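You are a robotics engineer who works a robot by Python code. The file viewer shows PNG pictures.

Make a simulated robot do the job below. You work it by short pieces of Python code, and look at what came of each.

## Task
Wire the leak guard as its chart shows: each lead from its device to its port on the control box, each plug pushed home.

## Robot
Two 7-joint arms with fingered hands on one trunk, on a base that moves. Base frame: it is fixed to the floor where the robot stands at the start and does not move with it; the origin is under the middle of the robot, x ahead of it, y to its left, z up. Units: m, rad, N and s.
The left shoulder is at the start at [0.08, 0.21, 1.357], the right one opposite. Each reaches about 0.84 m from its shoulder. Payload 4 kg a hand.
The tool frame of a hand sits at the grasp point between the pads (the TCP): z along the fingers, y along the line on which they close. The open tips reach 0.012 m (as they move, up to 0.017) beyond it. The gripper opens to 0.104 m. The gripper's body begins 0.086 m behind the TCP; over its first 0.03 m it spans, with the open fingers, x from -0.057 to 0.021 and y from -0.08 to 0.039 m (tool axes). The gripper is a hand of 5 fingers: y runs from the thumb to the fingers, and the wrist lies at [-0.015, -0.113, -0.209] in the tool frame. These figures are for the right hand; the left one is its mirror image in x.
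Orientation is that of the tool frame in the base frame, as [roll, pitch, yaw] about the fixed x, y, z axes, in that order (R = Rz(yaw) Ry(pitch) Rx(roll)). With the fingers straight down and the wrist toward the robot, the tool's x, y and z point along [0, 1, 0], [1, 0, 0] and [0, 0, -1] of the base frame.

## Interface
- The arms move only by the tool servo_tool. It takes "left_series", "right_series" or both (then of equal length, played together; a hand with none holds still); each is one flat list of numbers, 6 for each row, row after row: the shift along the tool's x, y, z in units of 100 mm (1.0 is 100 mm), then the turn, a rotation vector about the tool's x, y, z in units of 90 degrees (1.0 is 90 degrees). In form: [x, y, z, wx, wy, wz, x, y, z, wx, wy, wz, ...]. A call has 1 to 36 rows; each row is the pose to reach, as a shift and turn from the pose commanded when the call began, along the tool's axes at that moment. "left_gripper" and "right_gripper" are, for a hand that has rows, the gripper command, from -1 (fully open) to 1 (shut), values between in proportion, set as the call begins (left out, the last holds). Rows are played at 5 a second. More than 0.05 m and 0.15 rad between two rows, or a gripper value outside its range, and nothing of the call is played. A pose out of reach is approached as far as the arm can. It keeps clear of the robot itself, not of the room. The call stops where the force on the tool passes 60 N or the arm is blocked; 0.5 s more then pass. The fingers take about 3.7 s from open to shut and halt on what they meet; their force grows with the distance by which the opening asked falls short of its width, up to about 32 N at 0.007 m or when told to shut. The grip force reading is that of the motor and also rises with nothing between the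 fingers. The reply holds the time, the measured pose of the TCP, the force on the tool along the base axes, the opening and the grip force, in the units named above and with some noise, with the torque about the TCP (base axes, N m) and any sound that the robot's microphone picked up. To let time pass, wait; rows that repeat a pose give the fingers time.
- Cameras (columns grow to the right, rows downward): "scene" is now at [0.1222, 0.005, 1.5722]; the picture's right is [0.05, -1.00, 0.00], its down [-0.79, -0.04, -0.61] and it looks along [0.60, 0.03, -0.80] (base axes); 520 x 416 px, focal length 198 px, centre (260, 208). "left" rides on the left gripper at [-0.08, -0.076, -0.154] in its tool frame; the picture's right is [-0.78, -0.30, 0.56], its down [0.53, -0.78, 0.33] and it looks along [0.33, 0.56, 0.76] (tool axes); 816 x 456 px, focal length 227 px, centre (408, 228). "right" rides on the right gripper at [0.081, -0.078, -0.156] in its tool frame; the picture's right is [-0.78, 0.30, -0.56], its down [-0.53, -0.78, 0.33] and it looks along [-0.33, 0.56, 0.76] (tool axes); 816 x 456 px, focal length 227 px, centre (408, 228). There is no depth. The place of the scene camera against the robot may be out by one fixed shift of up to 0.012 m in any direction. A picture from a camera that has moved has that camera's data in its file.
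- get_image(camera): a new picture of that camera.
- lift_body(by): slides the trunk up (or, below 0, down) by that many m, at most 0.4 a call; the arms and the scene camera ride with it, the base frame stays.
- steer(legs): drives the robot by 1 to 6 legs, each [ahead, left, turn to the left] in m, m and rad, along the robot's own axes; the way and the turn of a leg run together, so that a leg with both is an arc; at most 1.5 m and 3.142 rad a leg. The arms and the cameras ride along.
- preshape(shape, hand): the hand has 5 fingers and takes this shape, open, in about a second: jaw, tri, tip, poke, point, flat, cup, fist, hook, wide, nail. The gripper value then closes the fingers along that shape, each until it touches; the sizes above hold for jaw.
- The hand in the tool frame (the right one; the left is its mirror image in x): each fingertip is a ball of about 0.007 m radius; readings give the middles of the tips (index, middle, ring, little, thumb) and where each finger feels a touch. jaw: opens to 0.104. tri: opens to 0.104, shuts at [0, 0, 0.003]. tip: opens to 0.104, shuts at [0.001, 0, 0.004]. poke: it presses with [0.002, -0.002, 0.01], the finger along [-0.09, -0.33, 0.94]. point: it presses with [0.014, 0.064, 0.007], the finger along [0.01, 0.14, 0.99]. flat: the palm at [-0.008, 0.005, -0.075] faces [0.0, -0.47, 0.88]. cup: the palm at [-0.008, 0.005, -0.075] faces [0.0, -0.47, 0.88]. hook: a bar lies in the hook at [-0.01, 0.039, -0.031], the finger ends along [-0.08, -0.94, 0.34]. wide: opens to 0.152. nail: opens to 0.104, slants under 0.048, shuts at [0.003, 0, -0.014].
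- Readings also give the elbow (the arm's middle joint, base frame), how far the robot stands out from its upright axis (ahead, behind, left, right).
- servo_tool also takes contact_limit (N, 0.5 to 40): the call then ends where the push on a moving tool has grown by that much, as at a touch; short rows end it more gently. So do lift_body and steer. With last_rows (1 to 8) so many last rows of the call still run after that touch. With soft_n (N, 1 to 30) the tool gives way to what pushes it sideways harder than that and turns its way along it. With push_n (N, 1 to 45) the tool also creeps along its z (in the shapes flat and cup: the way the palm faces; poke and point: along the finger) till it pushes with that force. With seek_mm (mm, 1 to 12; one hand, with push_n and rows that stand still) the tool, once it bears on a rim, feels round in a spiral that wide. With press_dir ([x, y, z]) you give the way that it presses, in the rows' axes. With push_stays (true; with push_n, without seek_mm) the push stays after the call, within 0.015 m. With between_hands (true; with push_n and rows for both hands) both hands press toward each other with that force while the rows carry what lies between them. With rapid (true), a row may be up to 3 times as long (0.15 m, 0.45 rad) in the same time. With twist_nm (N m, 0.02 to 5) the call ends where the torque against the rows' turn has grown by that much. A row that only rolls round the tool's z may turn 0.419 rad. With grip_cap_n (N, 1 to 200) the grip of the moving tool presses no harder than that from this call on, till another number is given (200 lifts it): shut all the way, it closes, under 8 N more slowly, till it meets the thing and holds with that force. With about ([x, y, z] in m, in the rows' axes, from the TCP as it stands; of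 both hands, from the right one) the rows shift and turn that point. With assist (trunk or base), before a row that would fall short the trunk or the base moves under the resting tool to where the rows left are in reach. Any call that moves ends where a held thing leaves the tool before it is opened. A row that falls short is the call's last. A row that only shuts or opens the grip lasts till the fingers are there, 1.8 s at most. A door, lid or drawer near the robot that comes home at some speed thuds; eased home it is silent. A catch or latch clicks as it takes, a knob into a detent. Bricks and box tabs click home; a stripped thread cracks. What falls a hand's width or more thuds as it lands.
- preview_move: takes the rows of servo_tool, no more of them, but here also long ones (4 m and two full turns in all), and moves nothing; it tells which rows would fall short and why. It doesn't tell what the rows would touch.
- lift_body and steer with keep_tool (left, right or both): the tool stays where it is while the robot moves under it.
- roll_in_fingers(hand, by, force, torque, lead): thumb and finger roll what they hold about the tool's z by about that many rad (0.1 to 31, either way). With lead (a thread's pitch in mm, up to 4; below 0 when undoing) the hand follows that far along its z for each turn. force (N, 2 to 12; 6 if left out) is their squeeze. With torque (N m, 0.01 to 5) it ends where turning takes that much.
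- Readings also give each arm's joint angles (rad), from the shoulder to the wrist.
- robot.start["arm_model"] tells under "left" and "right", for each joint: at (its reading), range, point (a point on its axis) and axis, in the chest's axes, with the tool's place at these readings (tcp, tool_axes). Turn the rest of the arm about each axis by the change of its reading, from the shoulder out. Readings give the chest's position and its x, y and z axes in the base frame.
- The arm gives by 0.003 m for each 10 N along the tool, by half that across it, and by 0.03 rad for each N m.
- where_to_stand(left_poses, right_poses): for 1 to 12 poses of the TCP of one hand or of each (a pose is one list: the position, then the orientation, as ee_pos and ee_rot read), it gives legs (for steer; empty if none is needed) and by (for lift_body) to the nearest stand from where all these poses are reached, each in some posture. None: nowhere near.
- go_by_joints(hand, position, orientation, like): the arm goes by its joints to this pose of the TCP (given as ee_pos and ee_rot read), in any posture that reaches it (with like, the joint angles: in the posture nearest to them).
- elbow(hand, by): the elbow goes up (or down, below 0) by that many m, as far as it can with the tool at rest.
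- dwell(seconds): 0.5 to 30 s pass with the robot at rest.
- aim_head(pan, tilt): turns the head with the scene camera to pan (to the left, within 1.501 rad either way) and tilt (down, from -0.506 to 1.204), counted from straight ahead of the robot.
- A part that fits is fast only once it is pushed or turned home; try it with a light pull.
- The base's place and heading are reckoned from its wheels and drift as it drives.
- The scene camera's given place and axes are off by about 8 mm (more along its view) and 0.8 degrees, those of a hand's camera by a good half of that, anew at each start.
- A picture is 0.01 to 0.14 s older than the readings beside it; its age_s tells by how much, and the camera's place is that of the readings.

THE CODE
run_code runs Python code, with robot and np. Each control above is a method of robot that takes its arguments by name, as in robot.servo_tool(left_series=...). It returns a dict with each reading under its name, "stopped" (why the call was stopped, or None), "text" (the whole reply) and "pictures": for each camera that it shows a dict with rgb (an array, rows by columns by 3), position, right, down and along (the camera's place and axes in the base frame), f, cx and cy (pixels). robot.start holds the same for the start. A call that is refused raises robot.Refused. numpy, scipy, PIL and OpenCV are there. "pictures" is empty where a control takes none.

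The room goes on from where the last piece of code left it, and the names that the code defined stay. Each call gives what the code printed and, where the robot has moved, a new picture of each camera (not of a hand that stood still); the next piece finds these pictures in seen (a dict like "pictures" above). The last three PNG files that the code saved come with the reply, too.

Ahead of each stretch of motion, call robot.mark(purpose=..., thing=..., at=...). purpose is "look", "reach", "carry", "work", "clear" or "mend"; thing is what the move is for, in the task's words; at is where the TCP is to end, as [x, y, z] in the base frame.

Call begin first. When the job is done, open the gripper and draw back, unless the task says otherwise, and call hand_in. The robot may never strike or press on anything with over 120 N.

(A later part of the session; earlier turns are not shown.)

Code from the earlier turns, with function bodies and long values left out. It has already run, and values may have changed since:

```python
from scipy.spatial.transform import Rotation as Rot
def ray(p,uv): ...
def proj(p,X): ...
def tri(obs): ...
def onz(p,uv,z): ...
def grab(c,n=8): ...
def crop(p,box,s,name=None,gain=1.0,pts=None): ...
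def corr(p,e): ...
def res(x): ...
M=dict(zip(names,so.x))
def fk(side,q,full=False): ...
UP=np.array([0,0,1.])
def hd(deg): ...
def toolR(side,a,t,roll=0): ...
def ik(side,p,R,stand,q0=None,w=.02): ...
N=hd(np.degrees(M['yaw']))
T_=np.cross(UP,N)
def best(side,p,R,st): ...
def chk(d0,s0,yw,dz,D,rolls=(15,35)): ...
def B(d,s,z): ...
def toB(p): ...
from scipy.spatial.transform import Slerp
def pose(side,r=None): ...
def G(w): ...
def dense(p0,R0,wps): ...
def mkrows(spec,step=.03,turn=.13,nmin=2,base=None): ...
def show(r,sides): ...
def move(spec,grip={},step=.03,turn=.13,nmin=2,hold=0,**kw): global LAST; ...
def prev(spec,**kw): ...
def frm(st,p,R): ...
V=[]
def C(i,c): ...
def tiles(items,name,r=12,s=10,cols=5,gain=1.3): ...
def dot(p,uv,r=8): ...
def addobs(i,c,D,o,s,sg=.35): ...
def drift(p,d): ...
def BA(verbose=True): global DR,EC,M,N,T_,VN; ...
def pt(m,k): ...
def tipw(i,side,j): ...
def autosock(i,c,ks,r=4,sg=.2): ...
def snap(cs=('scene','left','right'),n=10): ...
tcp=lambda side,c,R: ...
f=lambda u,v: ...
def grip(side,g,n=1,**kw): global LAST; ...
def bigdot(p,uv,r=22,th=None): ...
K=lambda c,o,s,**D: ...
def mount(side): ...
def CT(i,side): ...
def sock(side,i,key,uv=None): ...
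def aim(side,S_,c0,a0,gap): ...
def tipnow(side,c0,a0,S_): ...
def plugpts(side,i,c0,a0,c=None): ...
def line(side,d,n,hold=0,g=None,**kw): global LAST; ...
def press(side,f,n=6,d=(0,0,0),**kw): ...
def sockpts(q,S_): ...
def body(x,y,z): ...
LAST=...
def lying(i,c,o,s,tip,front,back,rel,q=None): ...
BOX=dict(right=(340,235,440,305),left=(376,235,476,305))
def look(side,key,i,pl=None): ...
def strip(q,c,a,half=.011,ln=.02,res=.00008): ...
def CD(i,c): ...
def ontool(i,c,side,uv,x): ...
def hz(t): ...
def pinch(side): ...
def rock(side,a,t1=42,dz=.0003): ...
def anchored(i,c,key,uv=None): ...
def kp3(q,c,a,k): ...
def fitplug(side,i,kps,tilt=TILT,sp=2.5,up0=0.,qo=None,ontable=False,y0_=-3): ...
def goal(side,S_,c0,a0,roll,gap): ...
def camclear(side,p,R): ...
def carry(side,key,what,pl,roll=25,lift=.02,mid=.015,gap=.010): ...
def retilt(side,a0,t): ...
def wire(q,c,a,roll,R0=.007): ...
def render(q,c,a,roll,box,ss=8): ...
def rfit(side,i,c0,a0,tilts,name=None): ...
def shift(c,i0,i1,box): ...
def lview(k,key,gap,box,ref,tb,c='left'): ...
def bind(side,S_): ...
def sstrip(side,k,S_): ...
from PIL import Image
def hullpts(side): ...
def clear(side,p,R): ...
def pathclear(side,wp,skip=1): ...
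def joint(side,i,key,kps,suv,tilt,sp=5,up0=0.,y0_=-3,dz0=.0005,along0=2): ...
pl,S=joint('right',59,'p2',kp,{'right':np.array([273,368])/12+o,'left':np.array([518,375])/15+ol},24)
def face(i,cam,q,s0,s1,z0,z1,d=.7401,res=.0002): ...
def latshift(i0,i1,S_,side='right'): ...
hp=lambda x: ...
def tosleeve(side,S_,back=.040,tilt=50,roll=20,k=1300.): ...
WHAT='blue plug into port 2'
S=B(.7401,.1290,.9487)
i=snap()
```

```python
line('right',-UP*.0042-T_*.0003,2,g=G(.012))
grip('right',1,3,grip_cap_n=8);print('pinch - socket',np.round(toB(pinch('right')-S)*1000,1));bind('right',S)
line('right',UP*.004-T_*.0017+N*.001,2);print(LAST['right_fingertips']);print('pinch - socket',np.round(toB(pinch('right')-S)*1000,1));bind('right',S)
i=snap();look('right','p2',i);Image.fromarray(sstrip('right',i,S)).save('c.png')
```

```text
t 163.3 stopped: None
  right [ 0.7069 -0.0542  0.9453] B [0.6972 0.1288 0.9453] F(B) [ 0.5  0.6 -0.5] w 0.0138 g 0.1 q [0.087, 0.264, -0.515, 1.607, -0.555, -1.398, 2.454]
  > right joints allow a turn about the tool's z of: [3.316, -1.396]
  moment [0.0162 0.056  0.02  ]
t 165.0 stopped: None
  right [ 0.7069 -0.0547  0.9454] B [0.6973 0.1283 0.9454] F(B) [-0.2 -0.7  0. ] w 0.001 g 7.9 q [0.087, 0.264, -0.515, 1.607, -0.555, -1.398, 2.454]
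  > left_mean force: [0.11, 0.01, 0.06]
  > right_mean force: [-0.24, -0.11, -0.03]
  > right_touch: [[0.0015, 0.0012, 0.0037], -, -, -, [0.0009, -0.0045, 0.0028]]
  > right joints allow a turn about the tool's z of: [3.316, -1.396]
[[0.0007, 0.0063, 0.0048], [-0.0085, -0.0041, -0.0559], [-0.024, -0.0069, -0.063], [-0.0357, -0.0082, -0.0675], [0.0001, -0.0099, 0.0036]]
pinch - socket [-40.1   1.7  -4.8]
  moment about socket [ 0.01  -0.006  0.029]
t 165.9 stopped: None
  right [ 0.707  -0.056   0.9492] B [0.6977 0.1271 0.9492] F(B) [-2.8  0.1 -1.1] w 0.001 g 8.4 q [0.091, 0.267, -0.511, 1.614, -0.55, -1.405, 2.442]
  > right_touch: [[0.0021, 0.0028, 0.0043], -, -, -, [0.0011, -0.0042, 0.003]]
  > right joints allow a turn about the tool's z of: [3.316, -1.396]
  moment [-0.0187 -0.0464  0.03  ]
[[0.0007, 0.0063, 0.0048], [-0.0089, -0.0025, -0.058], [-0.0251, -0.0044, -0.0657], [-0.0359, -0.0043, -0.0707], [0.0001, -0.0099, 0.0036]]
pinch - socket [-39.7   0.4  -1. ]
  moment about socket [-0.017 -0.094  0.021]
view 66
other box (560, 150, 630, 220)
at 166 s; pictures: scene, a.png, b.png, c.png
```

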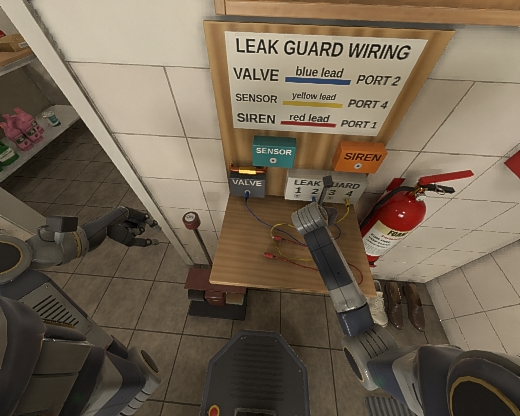

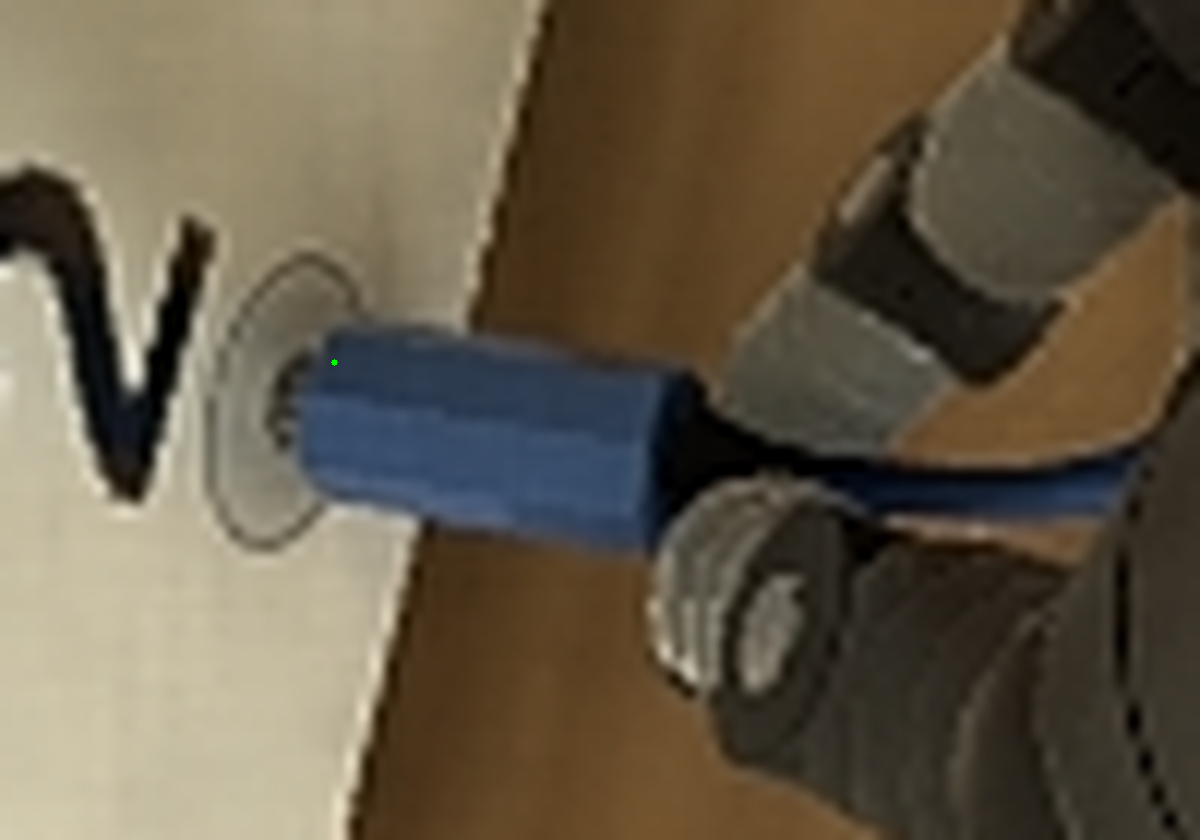

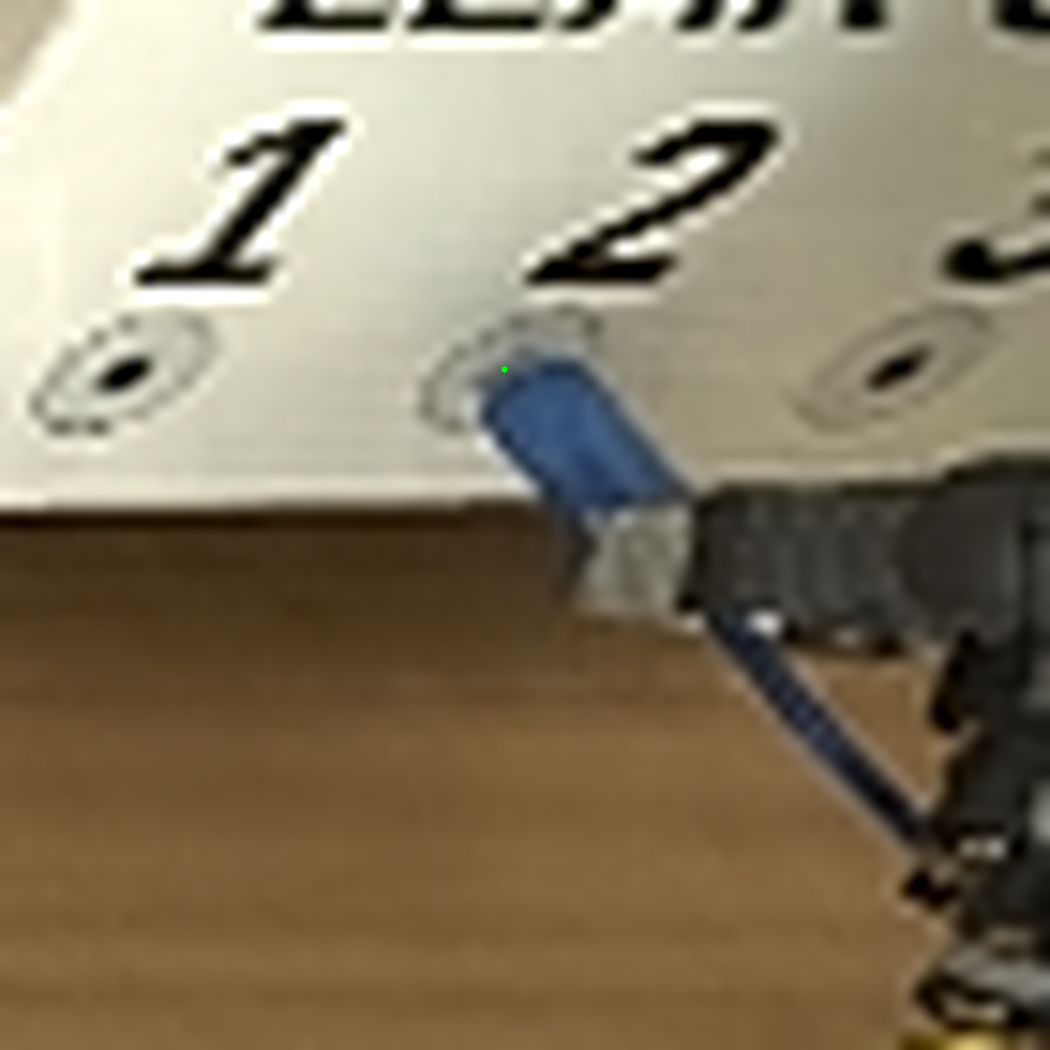

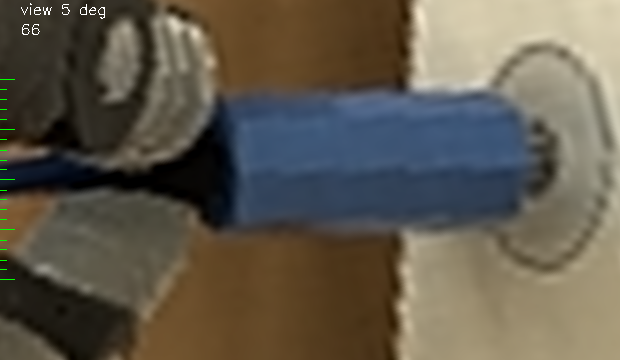

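```python
press('right',18,10,d=T_*.0008);print(LAST['right_fingertips']);print('pinch - socket',np.round(toB(pinch('right')-S)*1000,1));bind('right',S)
print([l for l in LAST['text'].split('\n') if 'hear' in l or 'sound' in l])
i=snap();look('right','p2',i);Image.fromarray(sstrip('right',i,S)).save('c.png')
```

```text
t 168.0 stopped: None
  right [ 0.7157 -0.0594  0.9498] B [0.707  0.126  0.9498] F(B) [-15.6  -1.3   0.2] w 0.0015 g 8.1 q [0.082, 0.309, -0.503, 1.569, -0.529, -1.408, 2.443]
  > left_mean force: [-0.08, -0.01, 0.03]
  > right_mean force: [-11.15, 1.99, -0.32]
  > right_touch: [[0.0026, 0.0028, 0.0059], -, -, -, [-0.0022, -0.0039, 0.0019]]
  > right joints allow a turn about the tool's z of: [3.316, -1.396]
  > heard: snap
  moment [ 0.0091  0.0438 -0.06  ]
[[0.0011, 0.0071, 0.0038], [-0.0089, -0.0025, -0.058], [-0.0251, -0.0044, -0.0657], [-0.0359, -0.0043, -0.0707], [-0.0031, -0.0087, 0.0024]]
pinch - socket [-30.4  -0.6  -0.5]
  moment about socket [ 0.01   0.033 -0.062]
['heard: snap']
view 67
other box (560, 150, 630, 220)
at 168 s; pictures: scene, right, a.png, b.png, c.png
```

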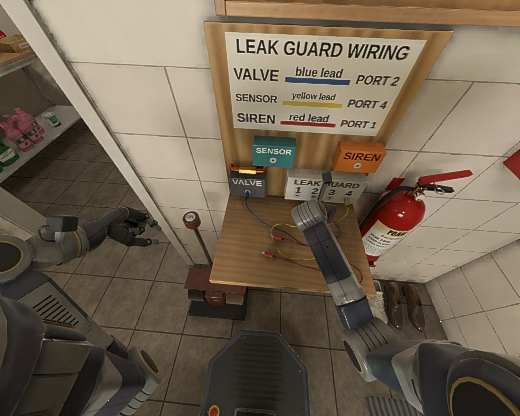

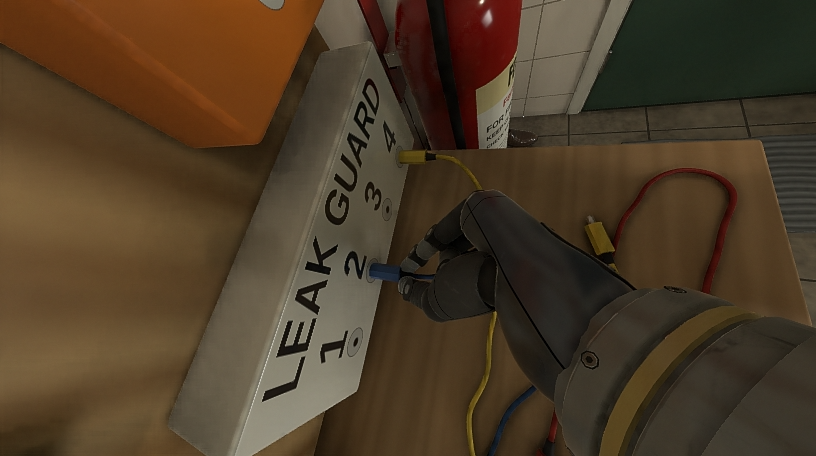

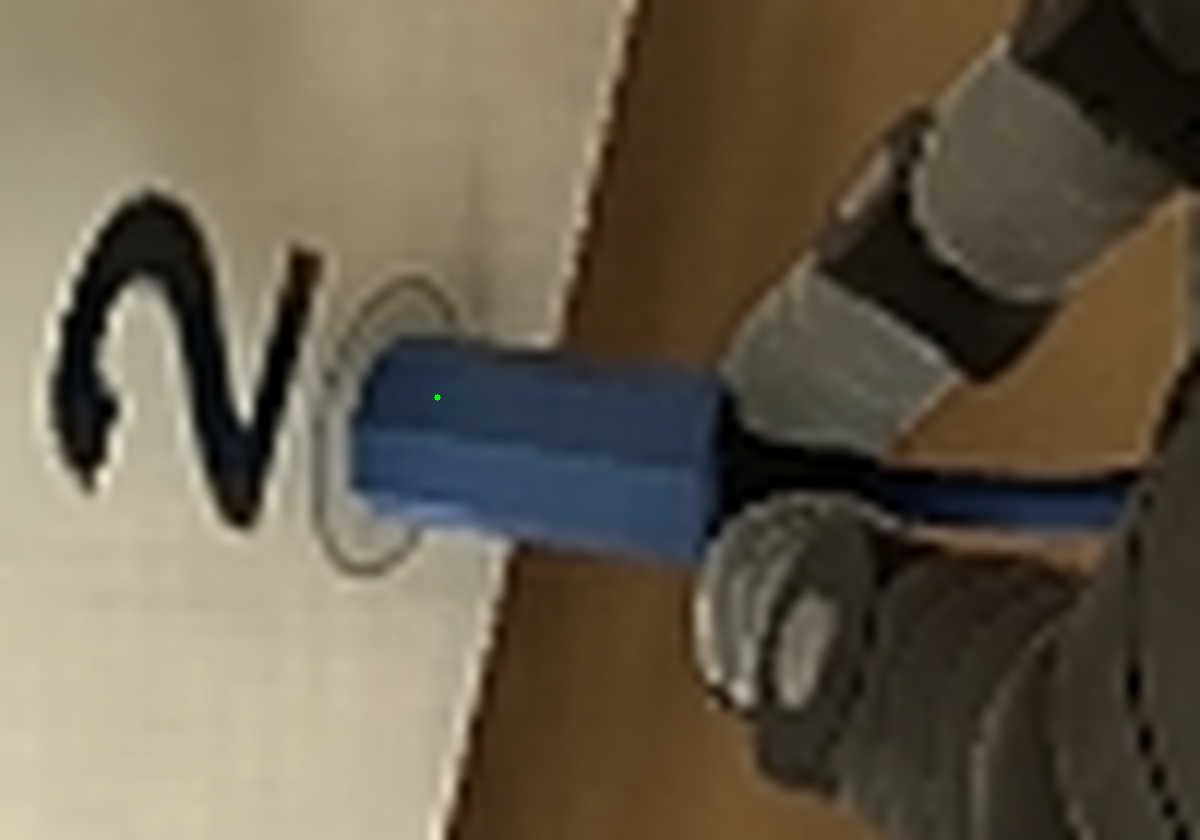

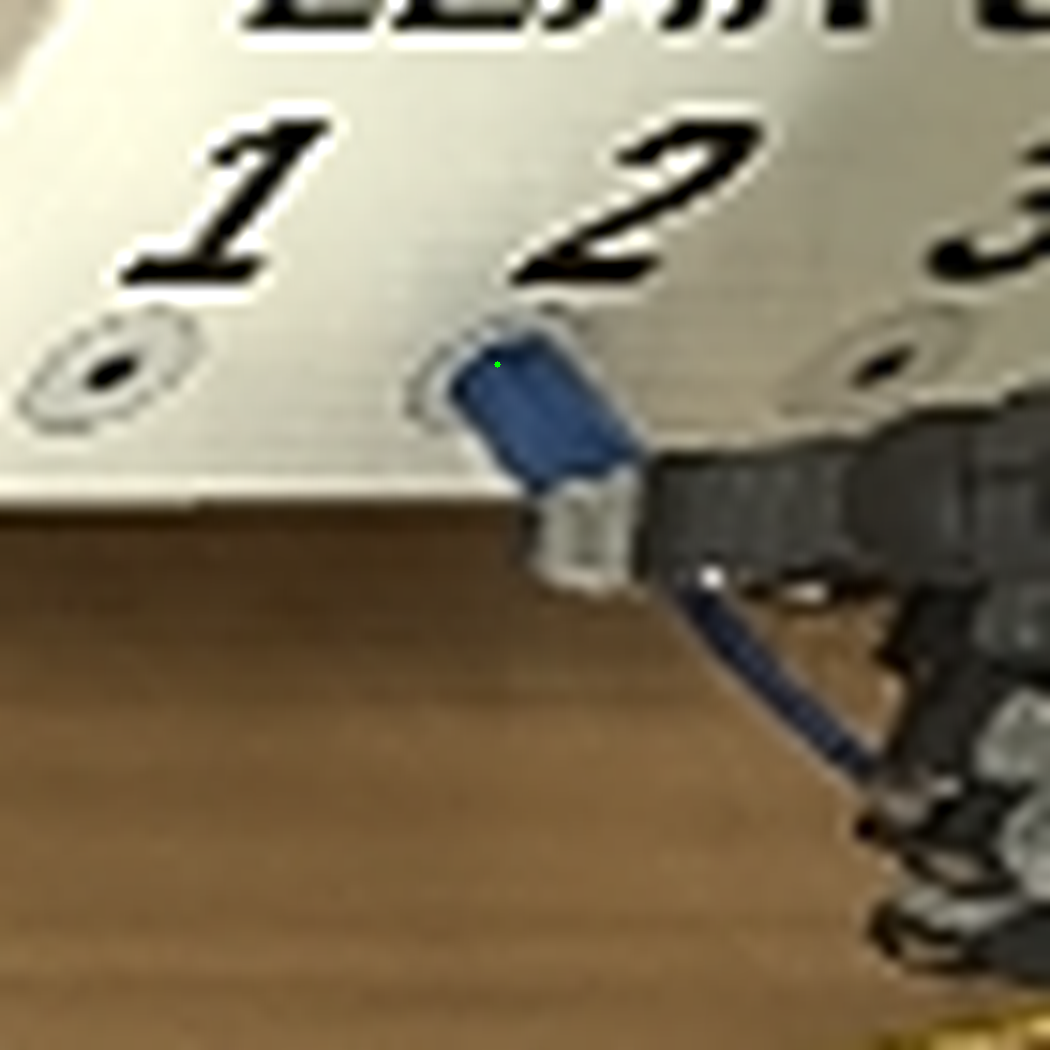

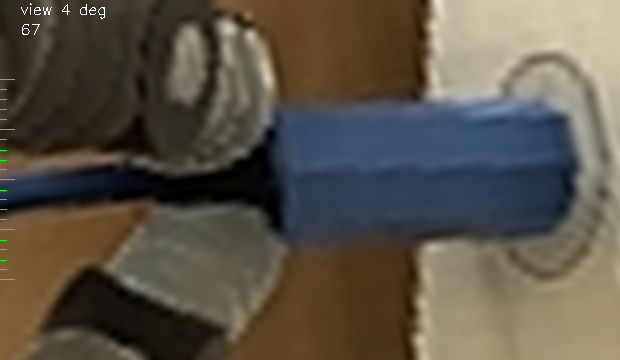

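```python
def pull(side,f=3,n=8,back=.003):
    p,R=pose(side);line(side,-N*back,2,hold=n-2,push_n=f,press_dir=(R.T@-N).tolist())
robot.mark(purpose='work',thing='blue plug in port 2: light pull to check',at=(pose('right')[0]-N*.005).tolist())
pull('right',3.5);print(LAST['right_fingertips']);print('pinch - socket',np.round(toB(pinch('right')-S)*1000,1))
i=snap();Image.fromarray(np.vstack([sstrip('right',67,S),sstrip('right',i,S)])).save('a.png')
crop(V[i]['left'],(440,130,760,330),5,'b.png',1.5)
crop(V[i]['scene'],(200,170,380,300),7,'c.png',1.3)
```

```text
t 169.8 stopped: None
  right [ 0.7097 -0.0558  0.9492] B [0.7003 0.128  0.9492] F(B) [ 5.4 -0.6 -0.7] w 0.0014 g 8.2 q [0.082, 0.274, -0.504, 1.606, -0.552, -1.401, 2.445]
  > left_mean force: [-0.26, -0.22, 0.06]
  > right_mean force: [4.6, -1.57, -0.57]
  > right_touch: [[0.0027, 0.0013, 0.0042], -, -, -, [0.0007, -0.0054, 0.003]]
  > right joints allow a turn about the tool's z of: [3.316, -1.396]
  moment [-0.0097 -0.0026 -0.01  ]
[[0.0017, 0.0063, 0.0038], [-0.0089, -0.0025, -0.058], [-0.0251, -0.0044, -0.0657], [-0.0359, -0.0043, -0.0707], [0.0016, -0.0107, 0.0029]]
pinch - socket [-37.1   1.3  -1. ]
view 68
at 170 s; pictures: scene, right, a.png, b.png, c.png
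```

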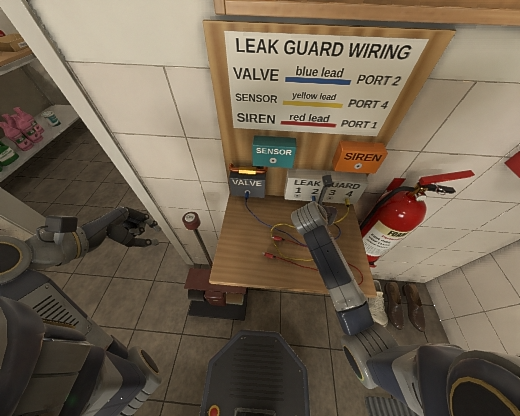

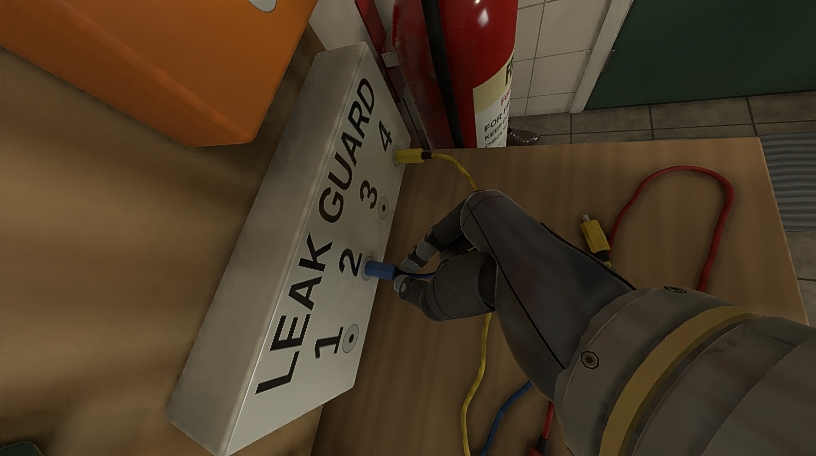

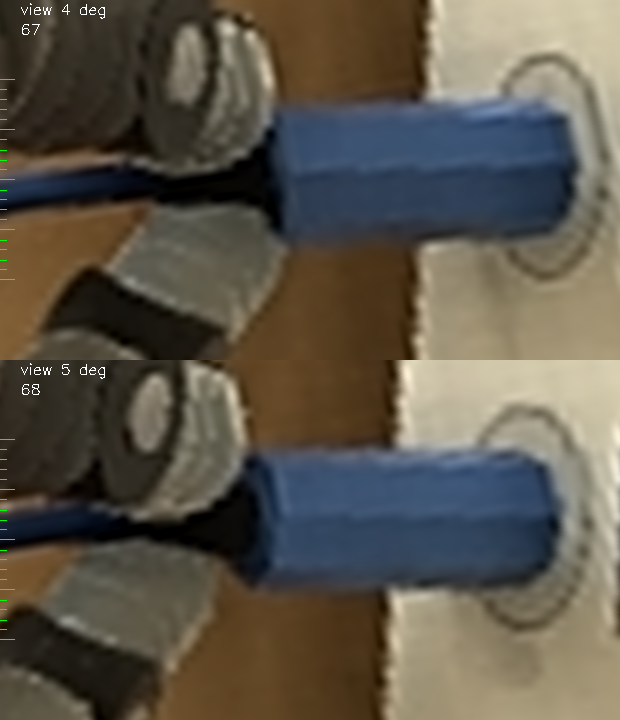

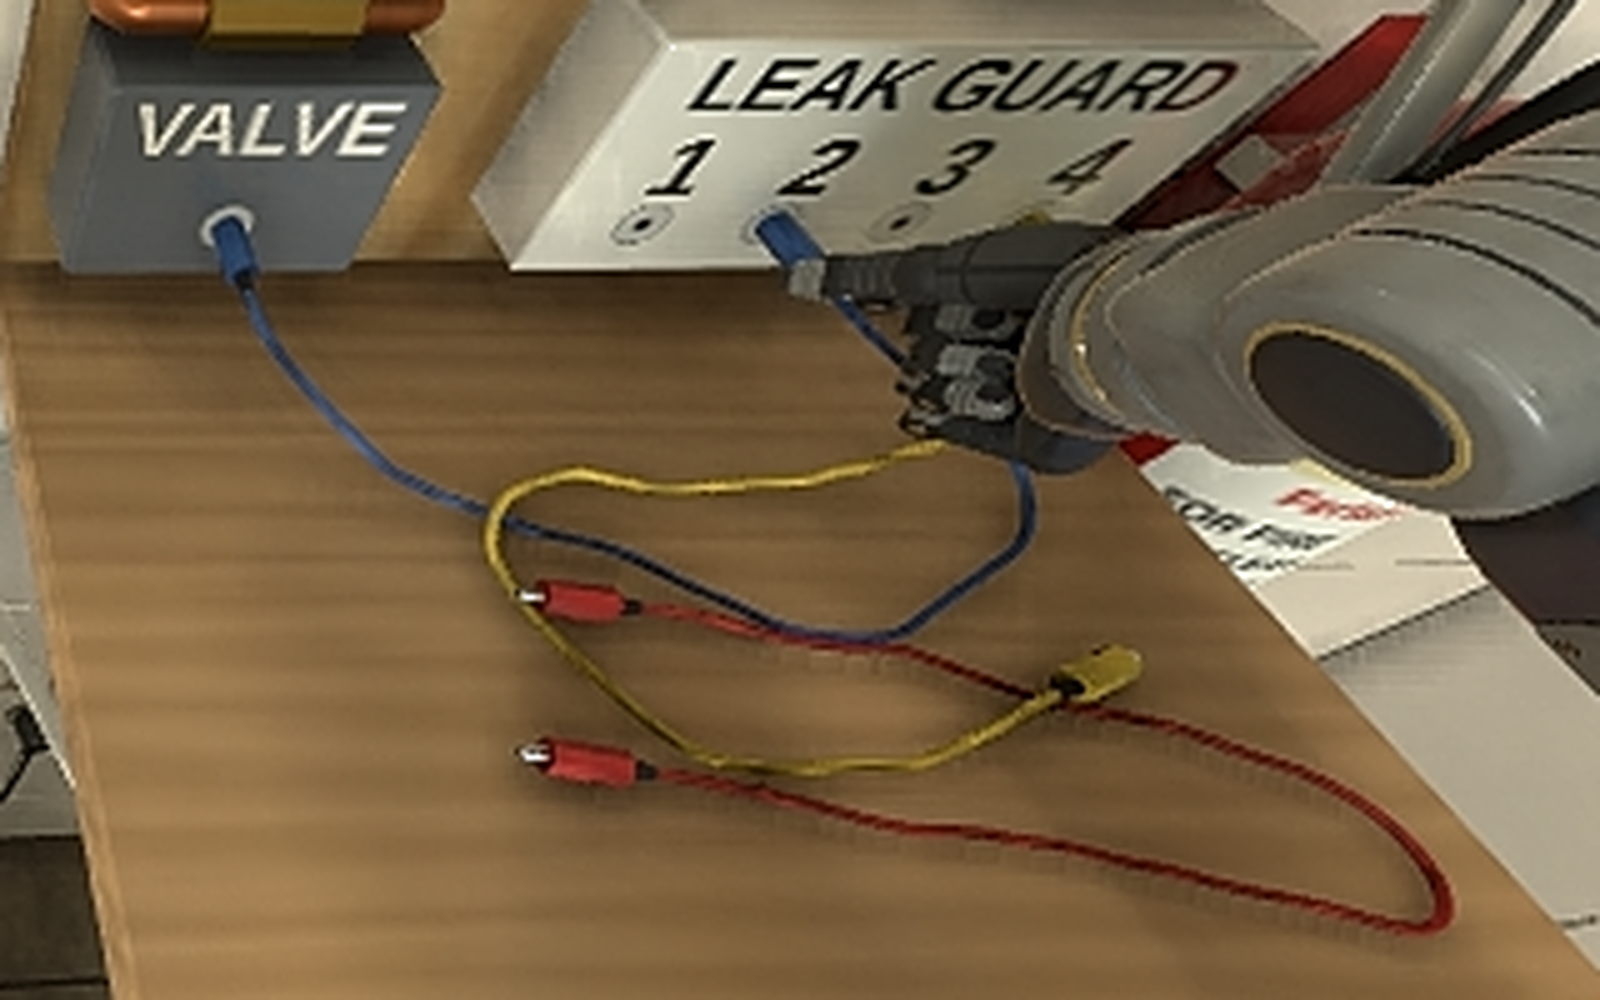

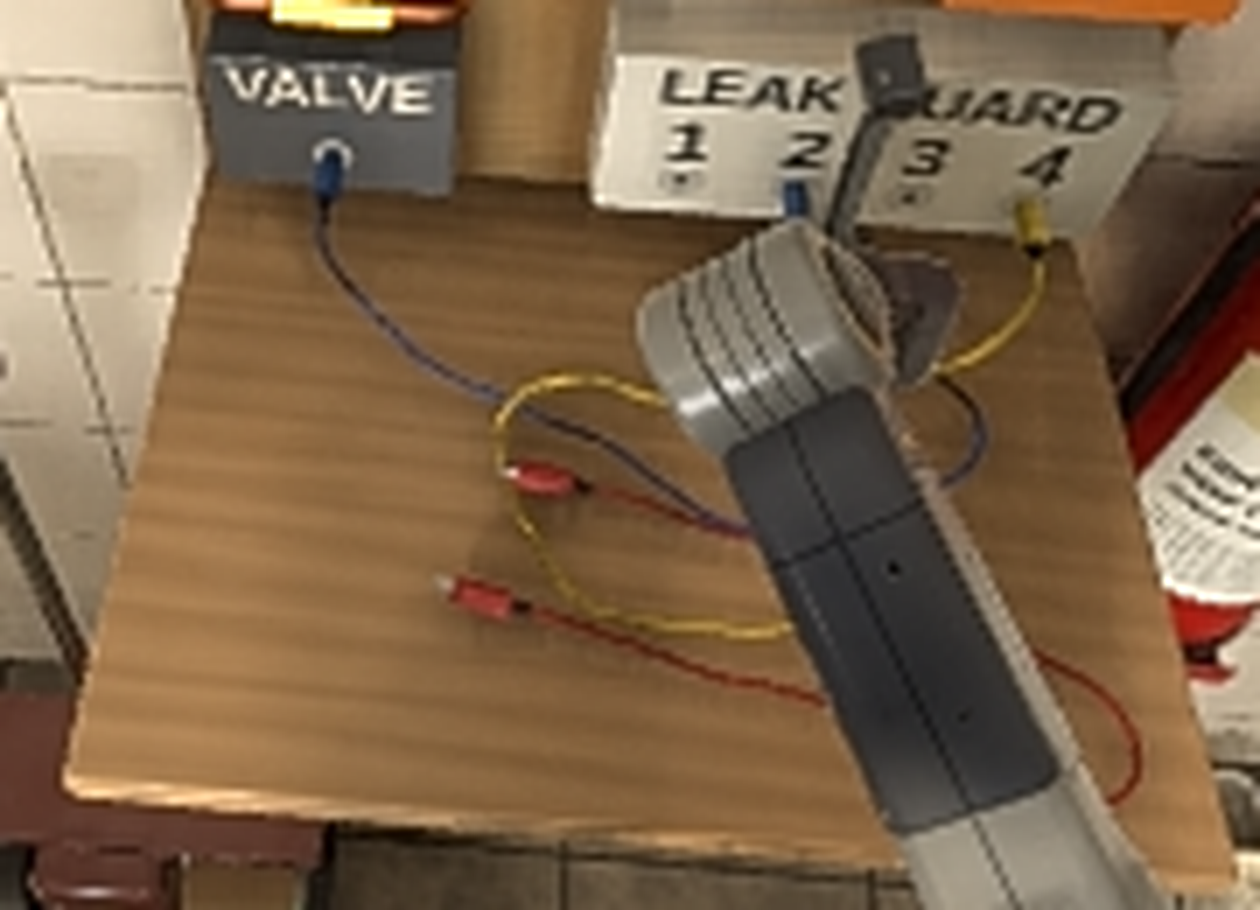

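```python
c,h=lying(68,'left',np.array([440,130]),5,(520,597),(546,598),(617,605),(642,608))
print(toB(pt(M,'rA')))
p,R=pose('right');Rh=toolR('right',hd(64),0);g=pt(M,'rA').copy();g[2]=.915;ph=tcp('right',g,Rh)
Rm=Slerp([0,1],Rot.from_matrix([R,Rh]))
wp=[(p+UP*.025-N*.008,Rm(.03).as_matrix()),(p*.5+ph*.5+UP*.04,Rm(.55).as_matrix()),(ph,Rh)]
cl=pathclear('right',wp);r=prev({'right':wp})
if cl>3 and r['text'].startswith('every row'):
    robot.mark(purpose='clear',thing='blue plug in port 2',at=wp[0][0].tolist())
    line('right',N*.002,1,g=G(.021))
    robot.mark(purpose='reach',thing='red lead, first plug',at=ph.tolist())
    move({'right':wp});i=snap()
    crop(V[i]['right'],(360,220,460,290),12,'a.png',1.6,pts=[proj(CT(i,'right'),pt(M,'rA'))])
    crop(V[i]['left'],(500,200,600,280),12,'b.png',1.5)
```

```text
left centre [0.5877 0.2523 0.8883] heading 67.0 scale 0.996
[0.5881 0.2524 0.8883]
path clearance mm {'control': (38, 17), 'valve': (112, 15), 'sensor': (97, 15), 'siren': (88, 15), 'board': (85, 17)}
20 rows: every row is in reach
right fingertips at the last pose, as now bent (base frame): [[0.64, 0.09, 0.915], [0.628, 0.085, 0.977], [0.619, 0.071, 0.984], [0.613, 0.061, 0.989], [0.626, 0.097, 0.916]]
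t 170.6 stopped: None
  right [ 0.71   -0.0558  0.9494] B [0.7006 0.128  0.9494] F(B) [ 0.4  0.1 -0.4] w 0.0203 g 0.1 q [0.082, 0.279, -0.504, 1.602, -0.546, -1.403, 2.443]
  > right joints allow a turn about the tool's z of: [3.316, -1.396]
  moment [-0.0122  0.0071 -0.01  ]
t 175.0 stopped: None
  right [0.6349 0.0923 0.9188] B [0.59   0.2519 0.9188] F(B) [ 0.1 -1.1  0.6] w 0.0221 g 0.1 q [0.079, 0.298, -0.81, 1.719, -0.312, -1.538, 0.923]
  > right joints allow a turn about the tool's z of: [0.873, -4.014]
  err right [ 0.2 -0.2  0.3] [-0.04 -0.34 -0.17]
view 69
at 175 s; pictures: scene, right, a.png, b.png
```

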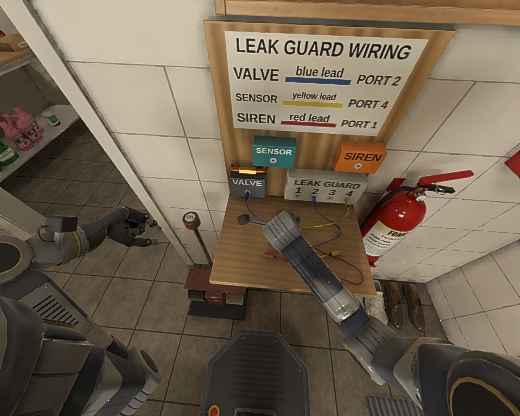

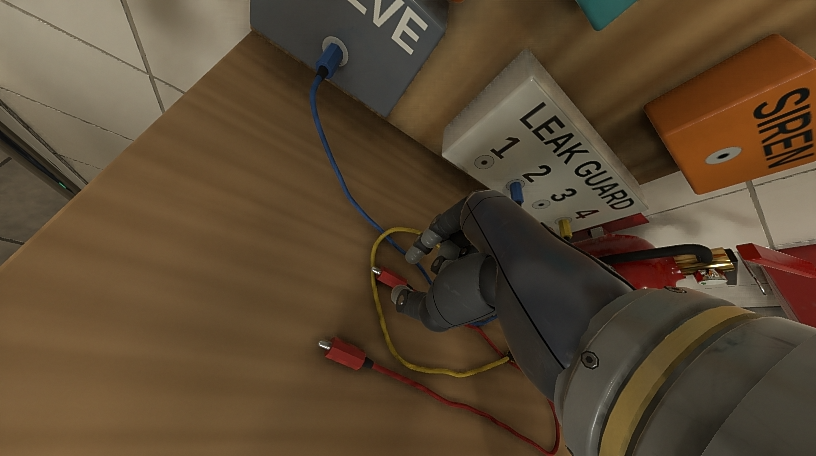

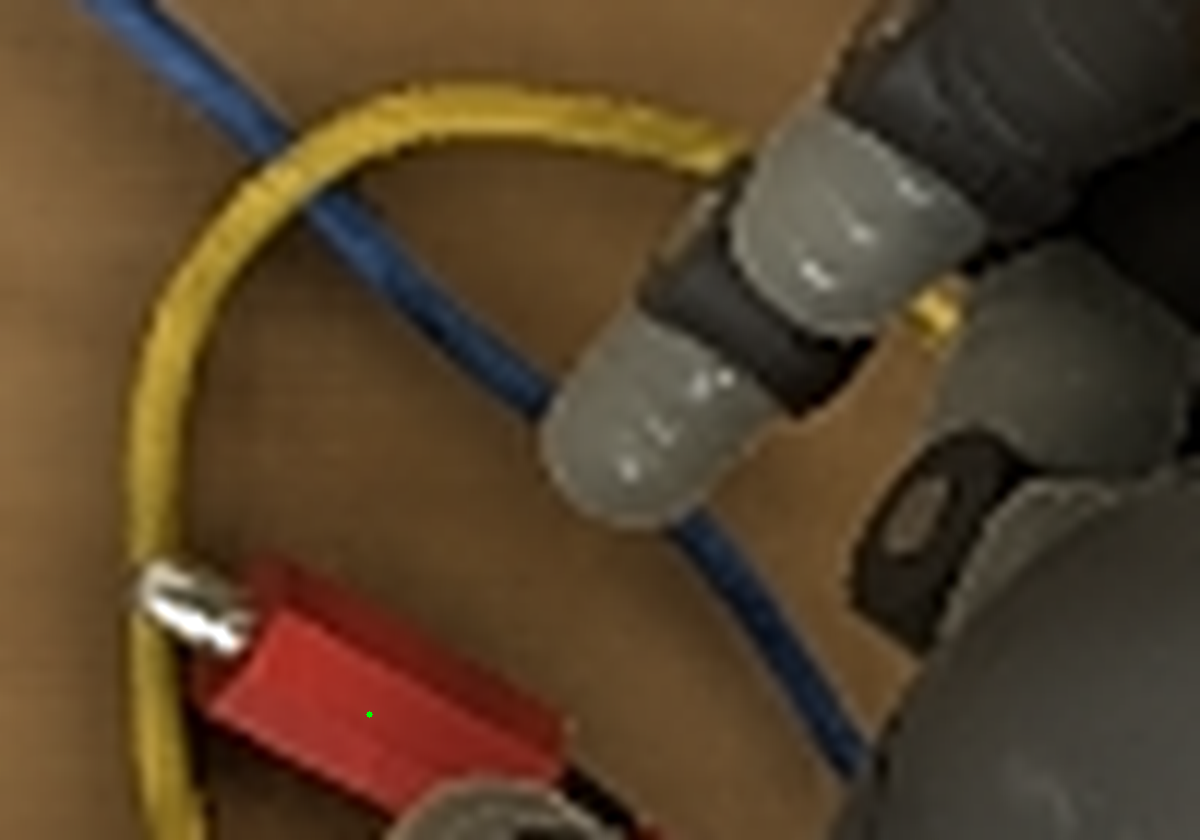

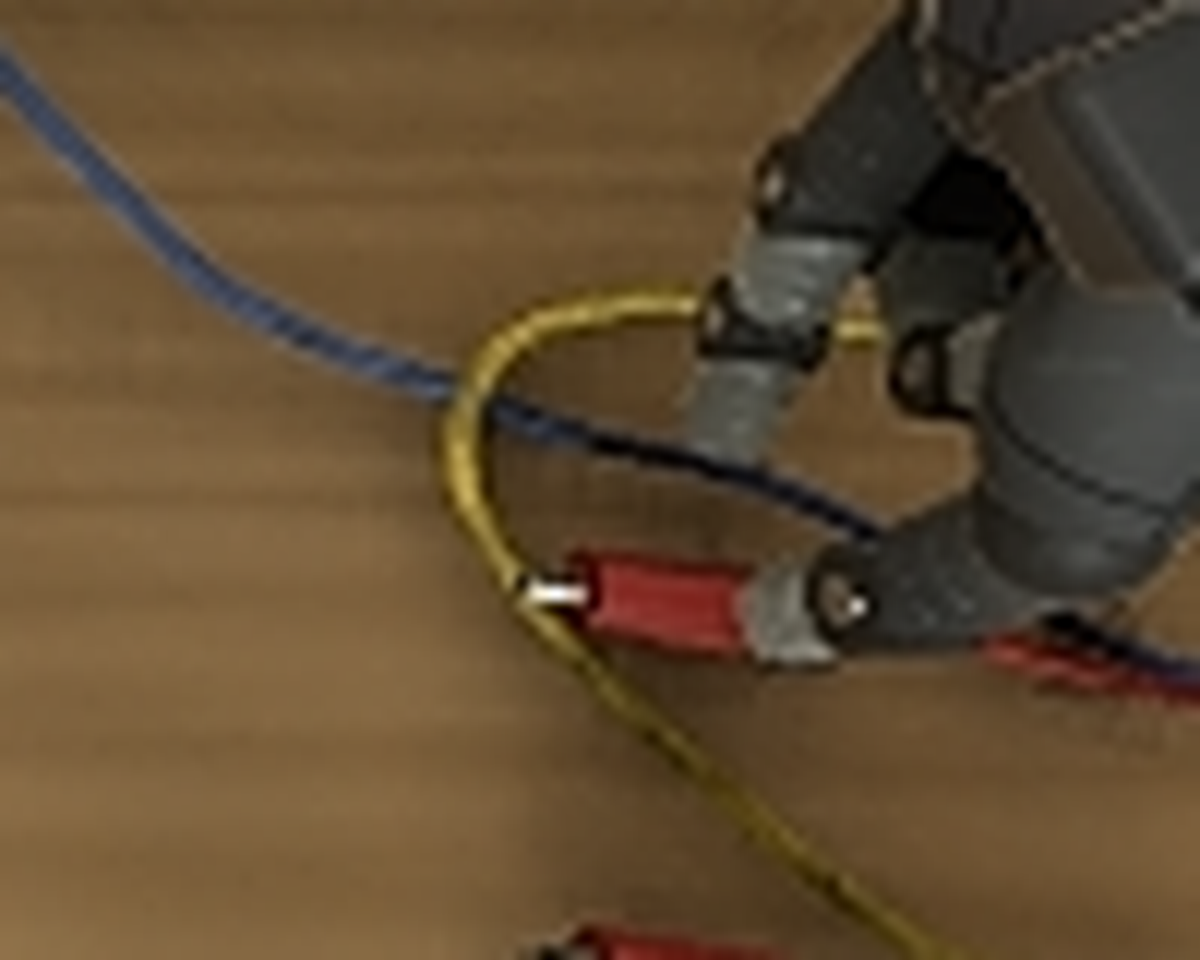

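```python
o2=np.array([360,220]);q=CT(69,'right')
c,h=lying(69,'right',o2,12,(138,575),(235,635),(530,785),(635,835),q)
a=hd(h);yv=np.cross(-UP,a)
for n,uv in (('yellow',(374,289)),('yellow',(377,305)),('yellow',(382,325)),('yellow',(390,345)),('blue',(396,247)),('blue',(405,254)),('blue',(418,264)),('blue',(430,282))):
    X=onz(q,np.array(uv,float),.884)-c;print(n,np.round([X@a*1000,X@yv*1000]))
print('rB',toB(onz(q,np.array([346.,353]),.888)))
```

```text
right centre [0.589  0.2508 0.8883] heading 66.4 scale 1.02
yellow [ 13. -15.]
yellow [  5. -27.]
yellow [ -6. -40.]
yellow [-20. -53.]
blue [ 5. 35.]
blue [-7. 33.]
blue [-26.  30.]
blue [-46.  19.]
rB [0.5231 0.2789 0.888 ]
at 175 s; pictures: none, as the robot has not moved
```

```python
def pickup(side,c,h,what):
    sg=1 if side=='right' else -1
    Rg=toolR(side,hd(h-2*sg),0);g=c-hd(h)*.0025;g[2]=.8872;pg=tcp(side,g,Rg)
    robot.mark(purpose='reach',thing=what,at=pg.tolist())
    move({side:[(pg+UP*.014,Rg),(pg,Rg)]},step=.008,turn=.1)
    if abs(LAST[side+'_force'][2])>7: print('early contact');return
    grip(side,1,3,grip_cap_n=14,push_n=3);i=snap()
    crop(V[i][side],BOX[side],12,'a.png',1.7,pts=[proj(CT(i,side),pinch(side))]);return i
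i=pickup('right',c,h,'red lead, first plug')
crop(V[i]['left'],(500,200,600,280),12,'b.png',1.5)
```

```text
t 176.5 stopped: None
  right [0.6343 0.0869 0.8912] B [0.5908 0.2466 0.8912] F(B) [-0.5 -1.8  5.2] w 0.0222 g 0.1 q [0.105, 0.25, -0.806, 1.669, -0.332, -1.443, 0.915]
  > right_touch: [[0.0033, 0.0189, 0.0117], -, -, -, [0.0023, -0.0222, 0.0121]]
  > right joints allow a turn about the tool's z of: [1.047, -4.014]
  err right [ 0.2 -1.5  0.5] [-0.14 -0.16 -0.25]
t 178.9 stopped: None
  right [0.6346 0.0872 0.8912] B [0.5911 0.2469 0.8912] F(B) [ 0.2 -0.5  3. ] w 0.0097 g 14.0 q [0.103, 0.253, -0.805, 1.667, -0.33, -1.447, 0.915]
  > left_mean force: [0.04, 0.05, 0.08]
  > right_mean force: [0.16, -1.06, 3.47]
  > right_touch: [[0.002, 0.0078, 0.006], -, -, -, [-0.0007, -0.0079, 0.0041]]
  > right joints allow a turn about the tool's z of: [1.047, -4.014]
[[0.0011, 0.0114, 0.0043], [-0.0075, -0.0017, -0.0593], [-0.0249, -0.0045, -0.0651], [-0.037, -0.0058, -0.0701], [0.0, -0.012, 0.0033]]
view 70
at 179 s; pictures: scene, right, a.png, b.png
```

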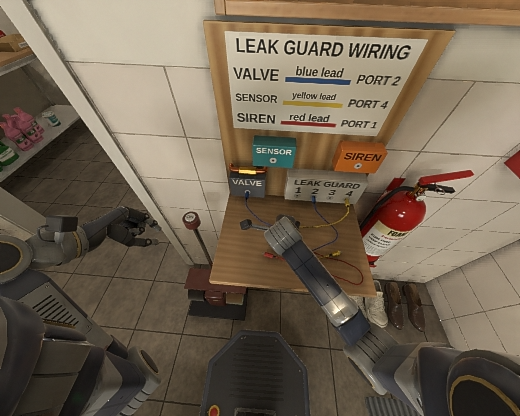

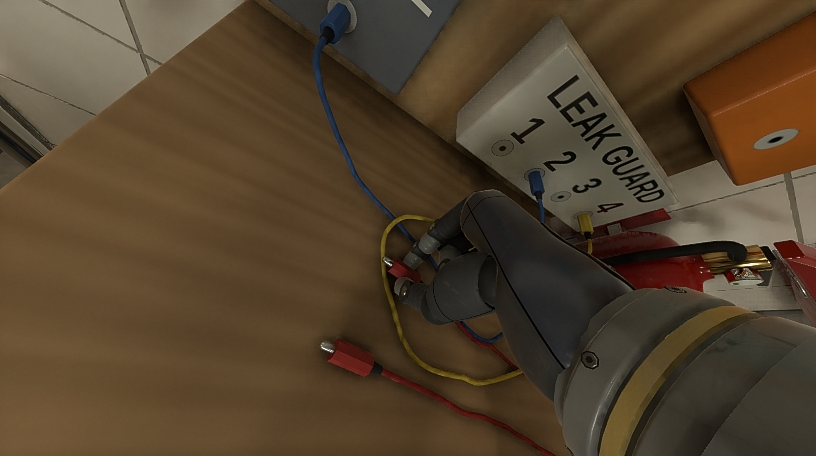

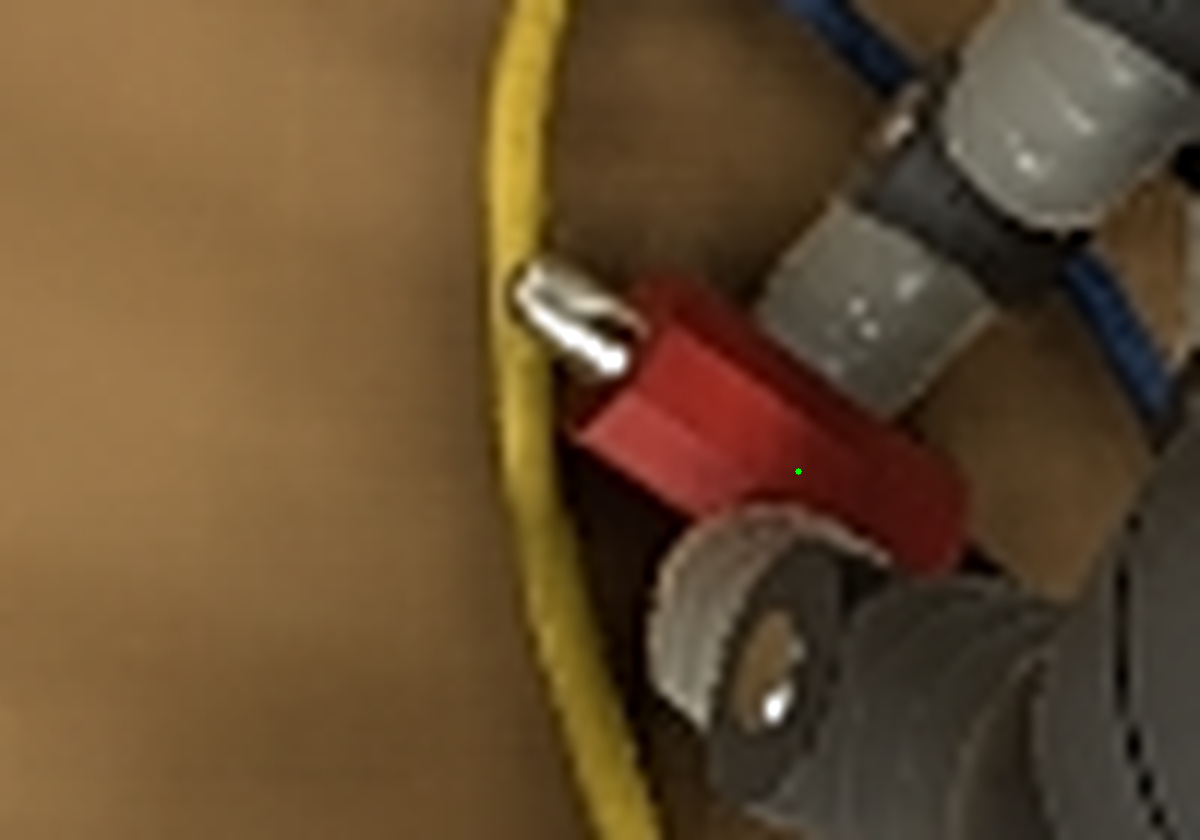

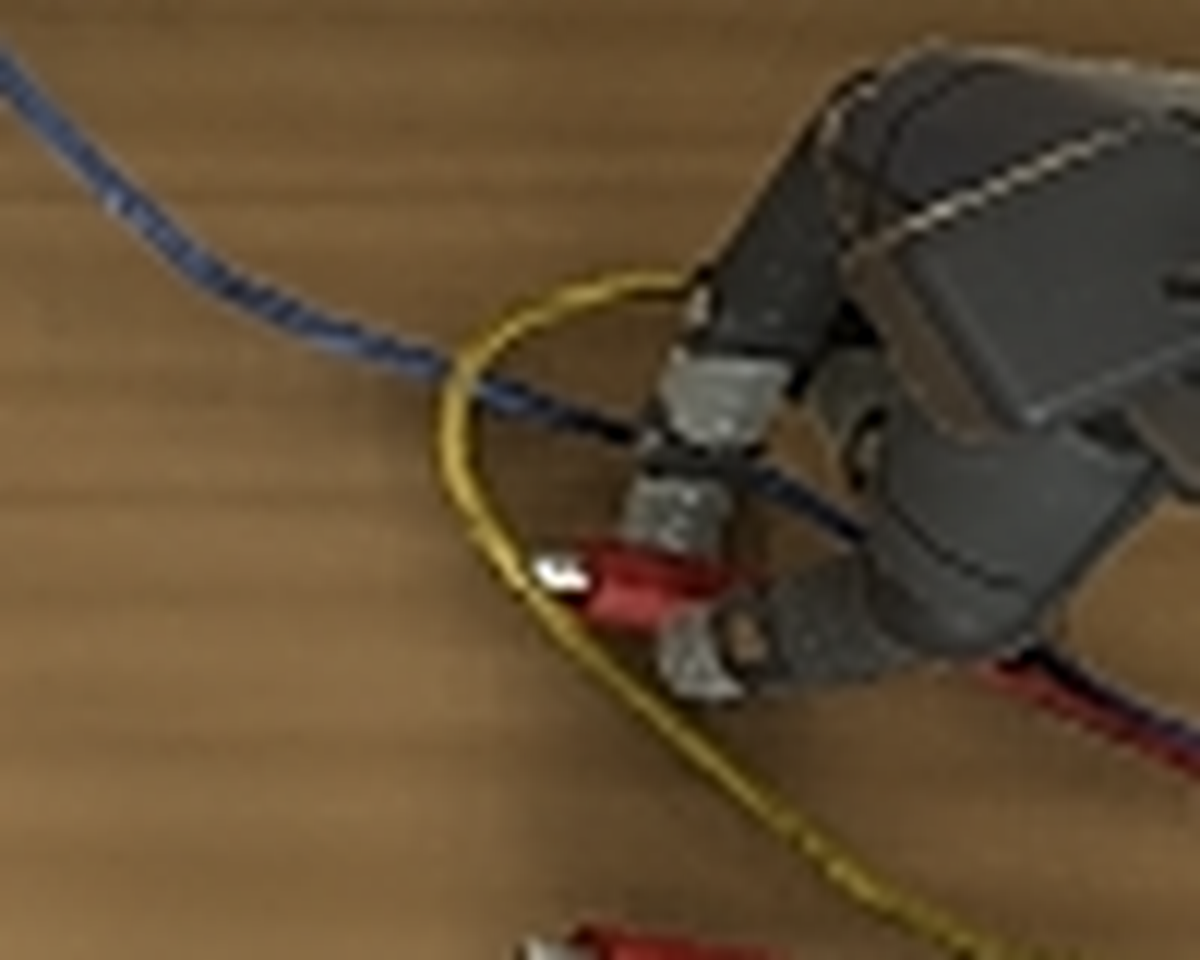

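```python
def rock2(side,h0,h1,t1,what):
    g=pinch(side);z0=g[2];wp=[]
    for u in (.22,.45,.72,1):
        t=t1*u;Rg=toolR(side,hd(h0+(h1-h0)*u),t);cc=g.copy();cc[2]=z0+(hz(t)-hz(0))*1.2;wp.append((tcp(side,cc,Rg),Rg))
    cl=pathclear(side,wp);r=prev({side:wp},turn=.11,step=.006)
    if cl<3 or not r['text'].startswith('every row'): return
    robot.mark(purpose='carry',thing=what,at=wp[-1][0].tolist())
    move({side:wp},turn=.11,step=.006);print(LAST[side+'_fingertips']);i=snap()
    crop(V[i][side],BOX[side],12,'a.png',1.7,pts=[proj(CT(i,side),pinch(side))]);return i
i=rock2('right',h-2,h-2,48,'red lead, plug to port 1')
crop(V[i]['left'],(500,200,600,280),12,'b.png',1.5)
```

```text
path clearance mm {'control': (103, 15), 'valve': (114, 15), 'sensor': (159, 11), 'siren': (190, 3), 'board': (147, 15)}
10 rows: every row is in reach
right fingertips at the last pose, as now bent (base frame): [[0.645, 0.084, 0.889], [0.611, 0.041, 0.925], [0.602, 0.028, 0.916], [0.596, 0.018, 0.911], [0.624, 0.092, 0.889]]
t 181.5 stopped: None
  right [0.6329 0.0841 0.8943] B [0.5902 0.2435 0.8943] F(B) [ 0.7 -0.   3.5] w 0.0101 g 14.4 q [0.422, -0.169, -0.44, 1.719, 0.625, -0.763, 0.208]
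  > right_touch: [[0.0016, 0.0072, 0.0041], -, -, -, [-0.0004, -0.007, 0.003]]
  > right joints allow a turn about the tool's z of: [2.793, -3.142]
  err right [-0.6 -0.8  2.8] [-0.27 -0.07  0.02]
[[0.0011, 0.0114, 0.0043], [-0.0075, -0.0017, -0.0593], [-0.0249, -0.0038, -0.0653], [-0.037, -0.0058, -0.0701], [0.0, -0.012, 0.0033]]
view 71
at 181 s; pictures: scene, right, a.png, b.png
```

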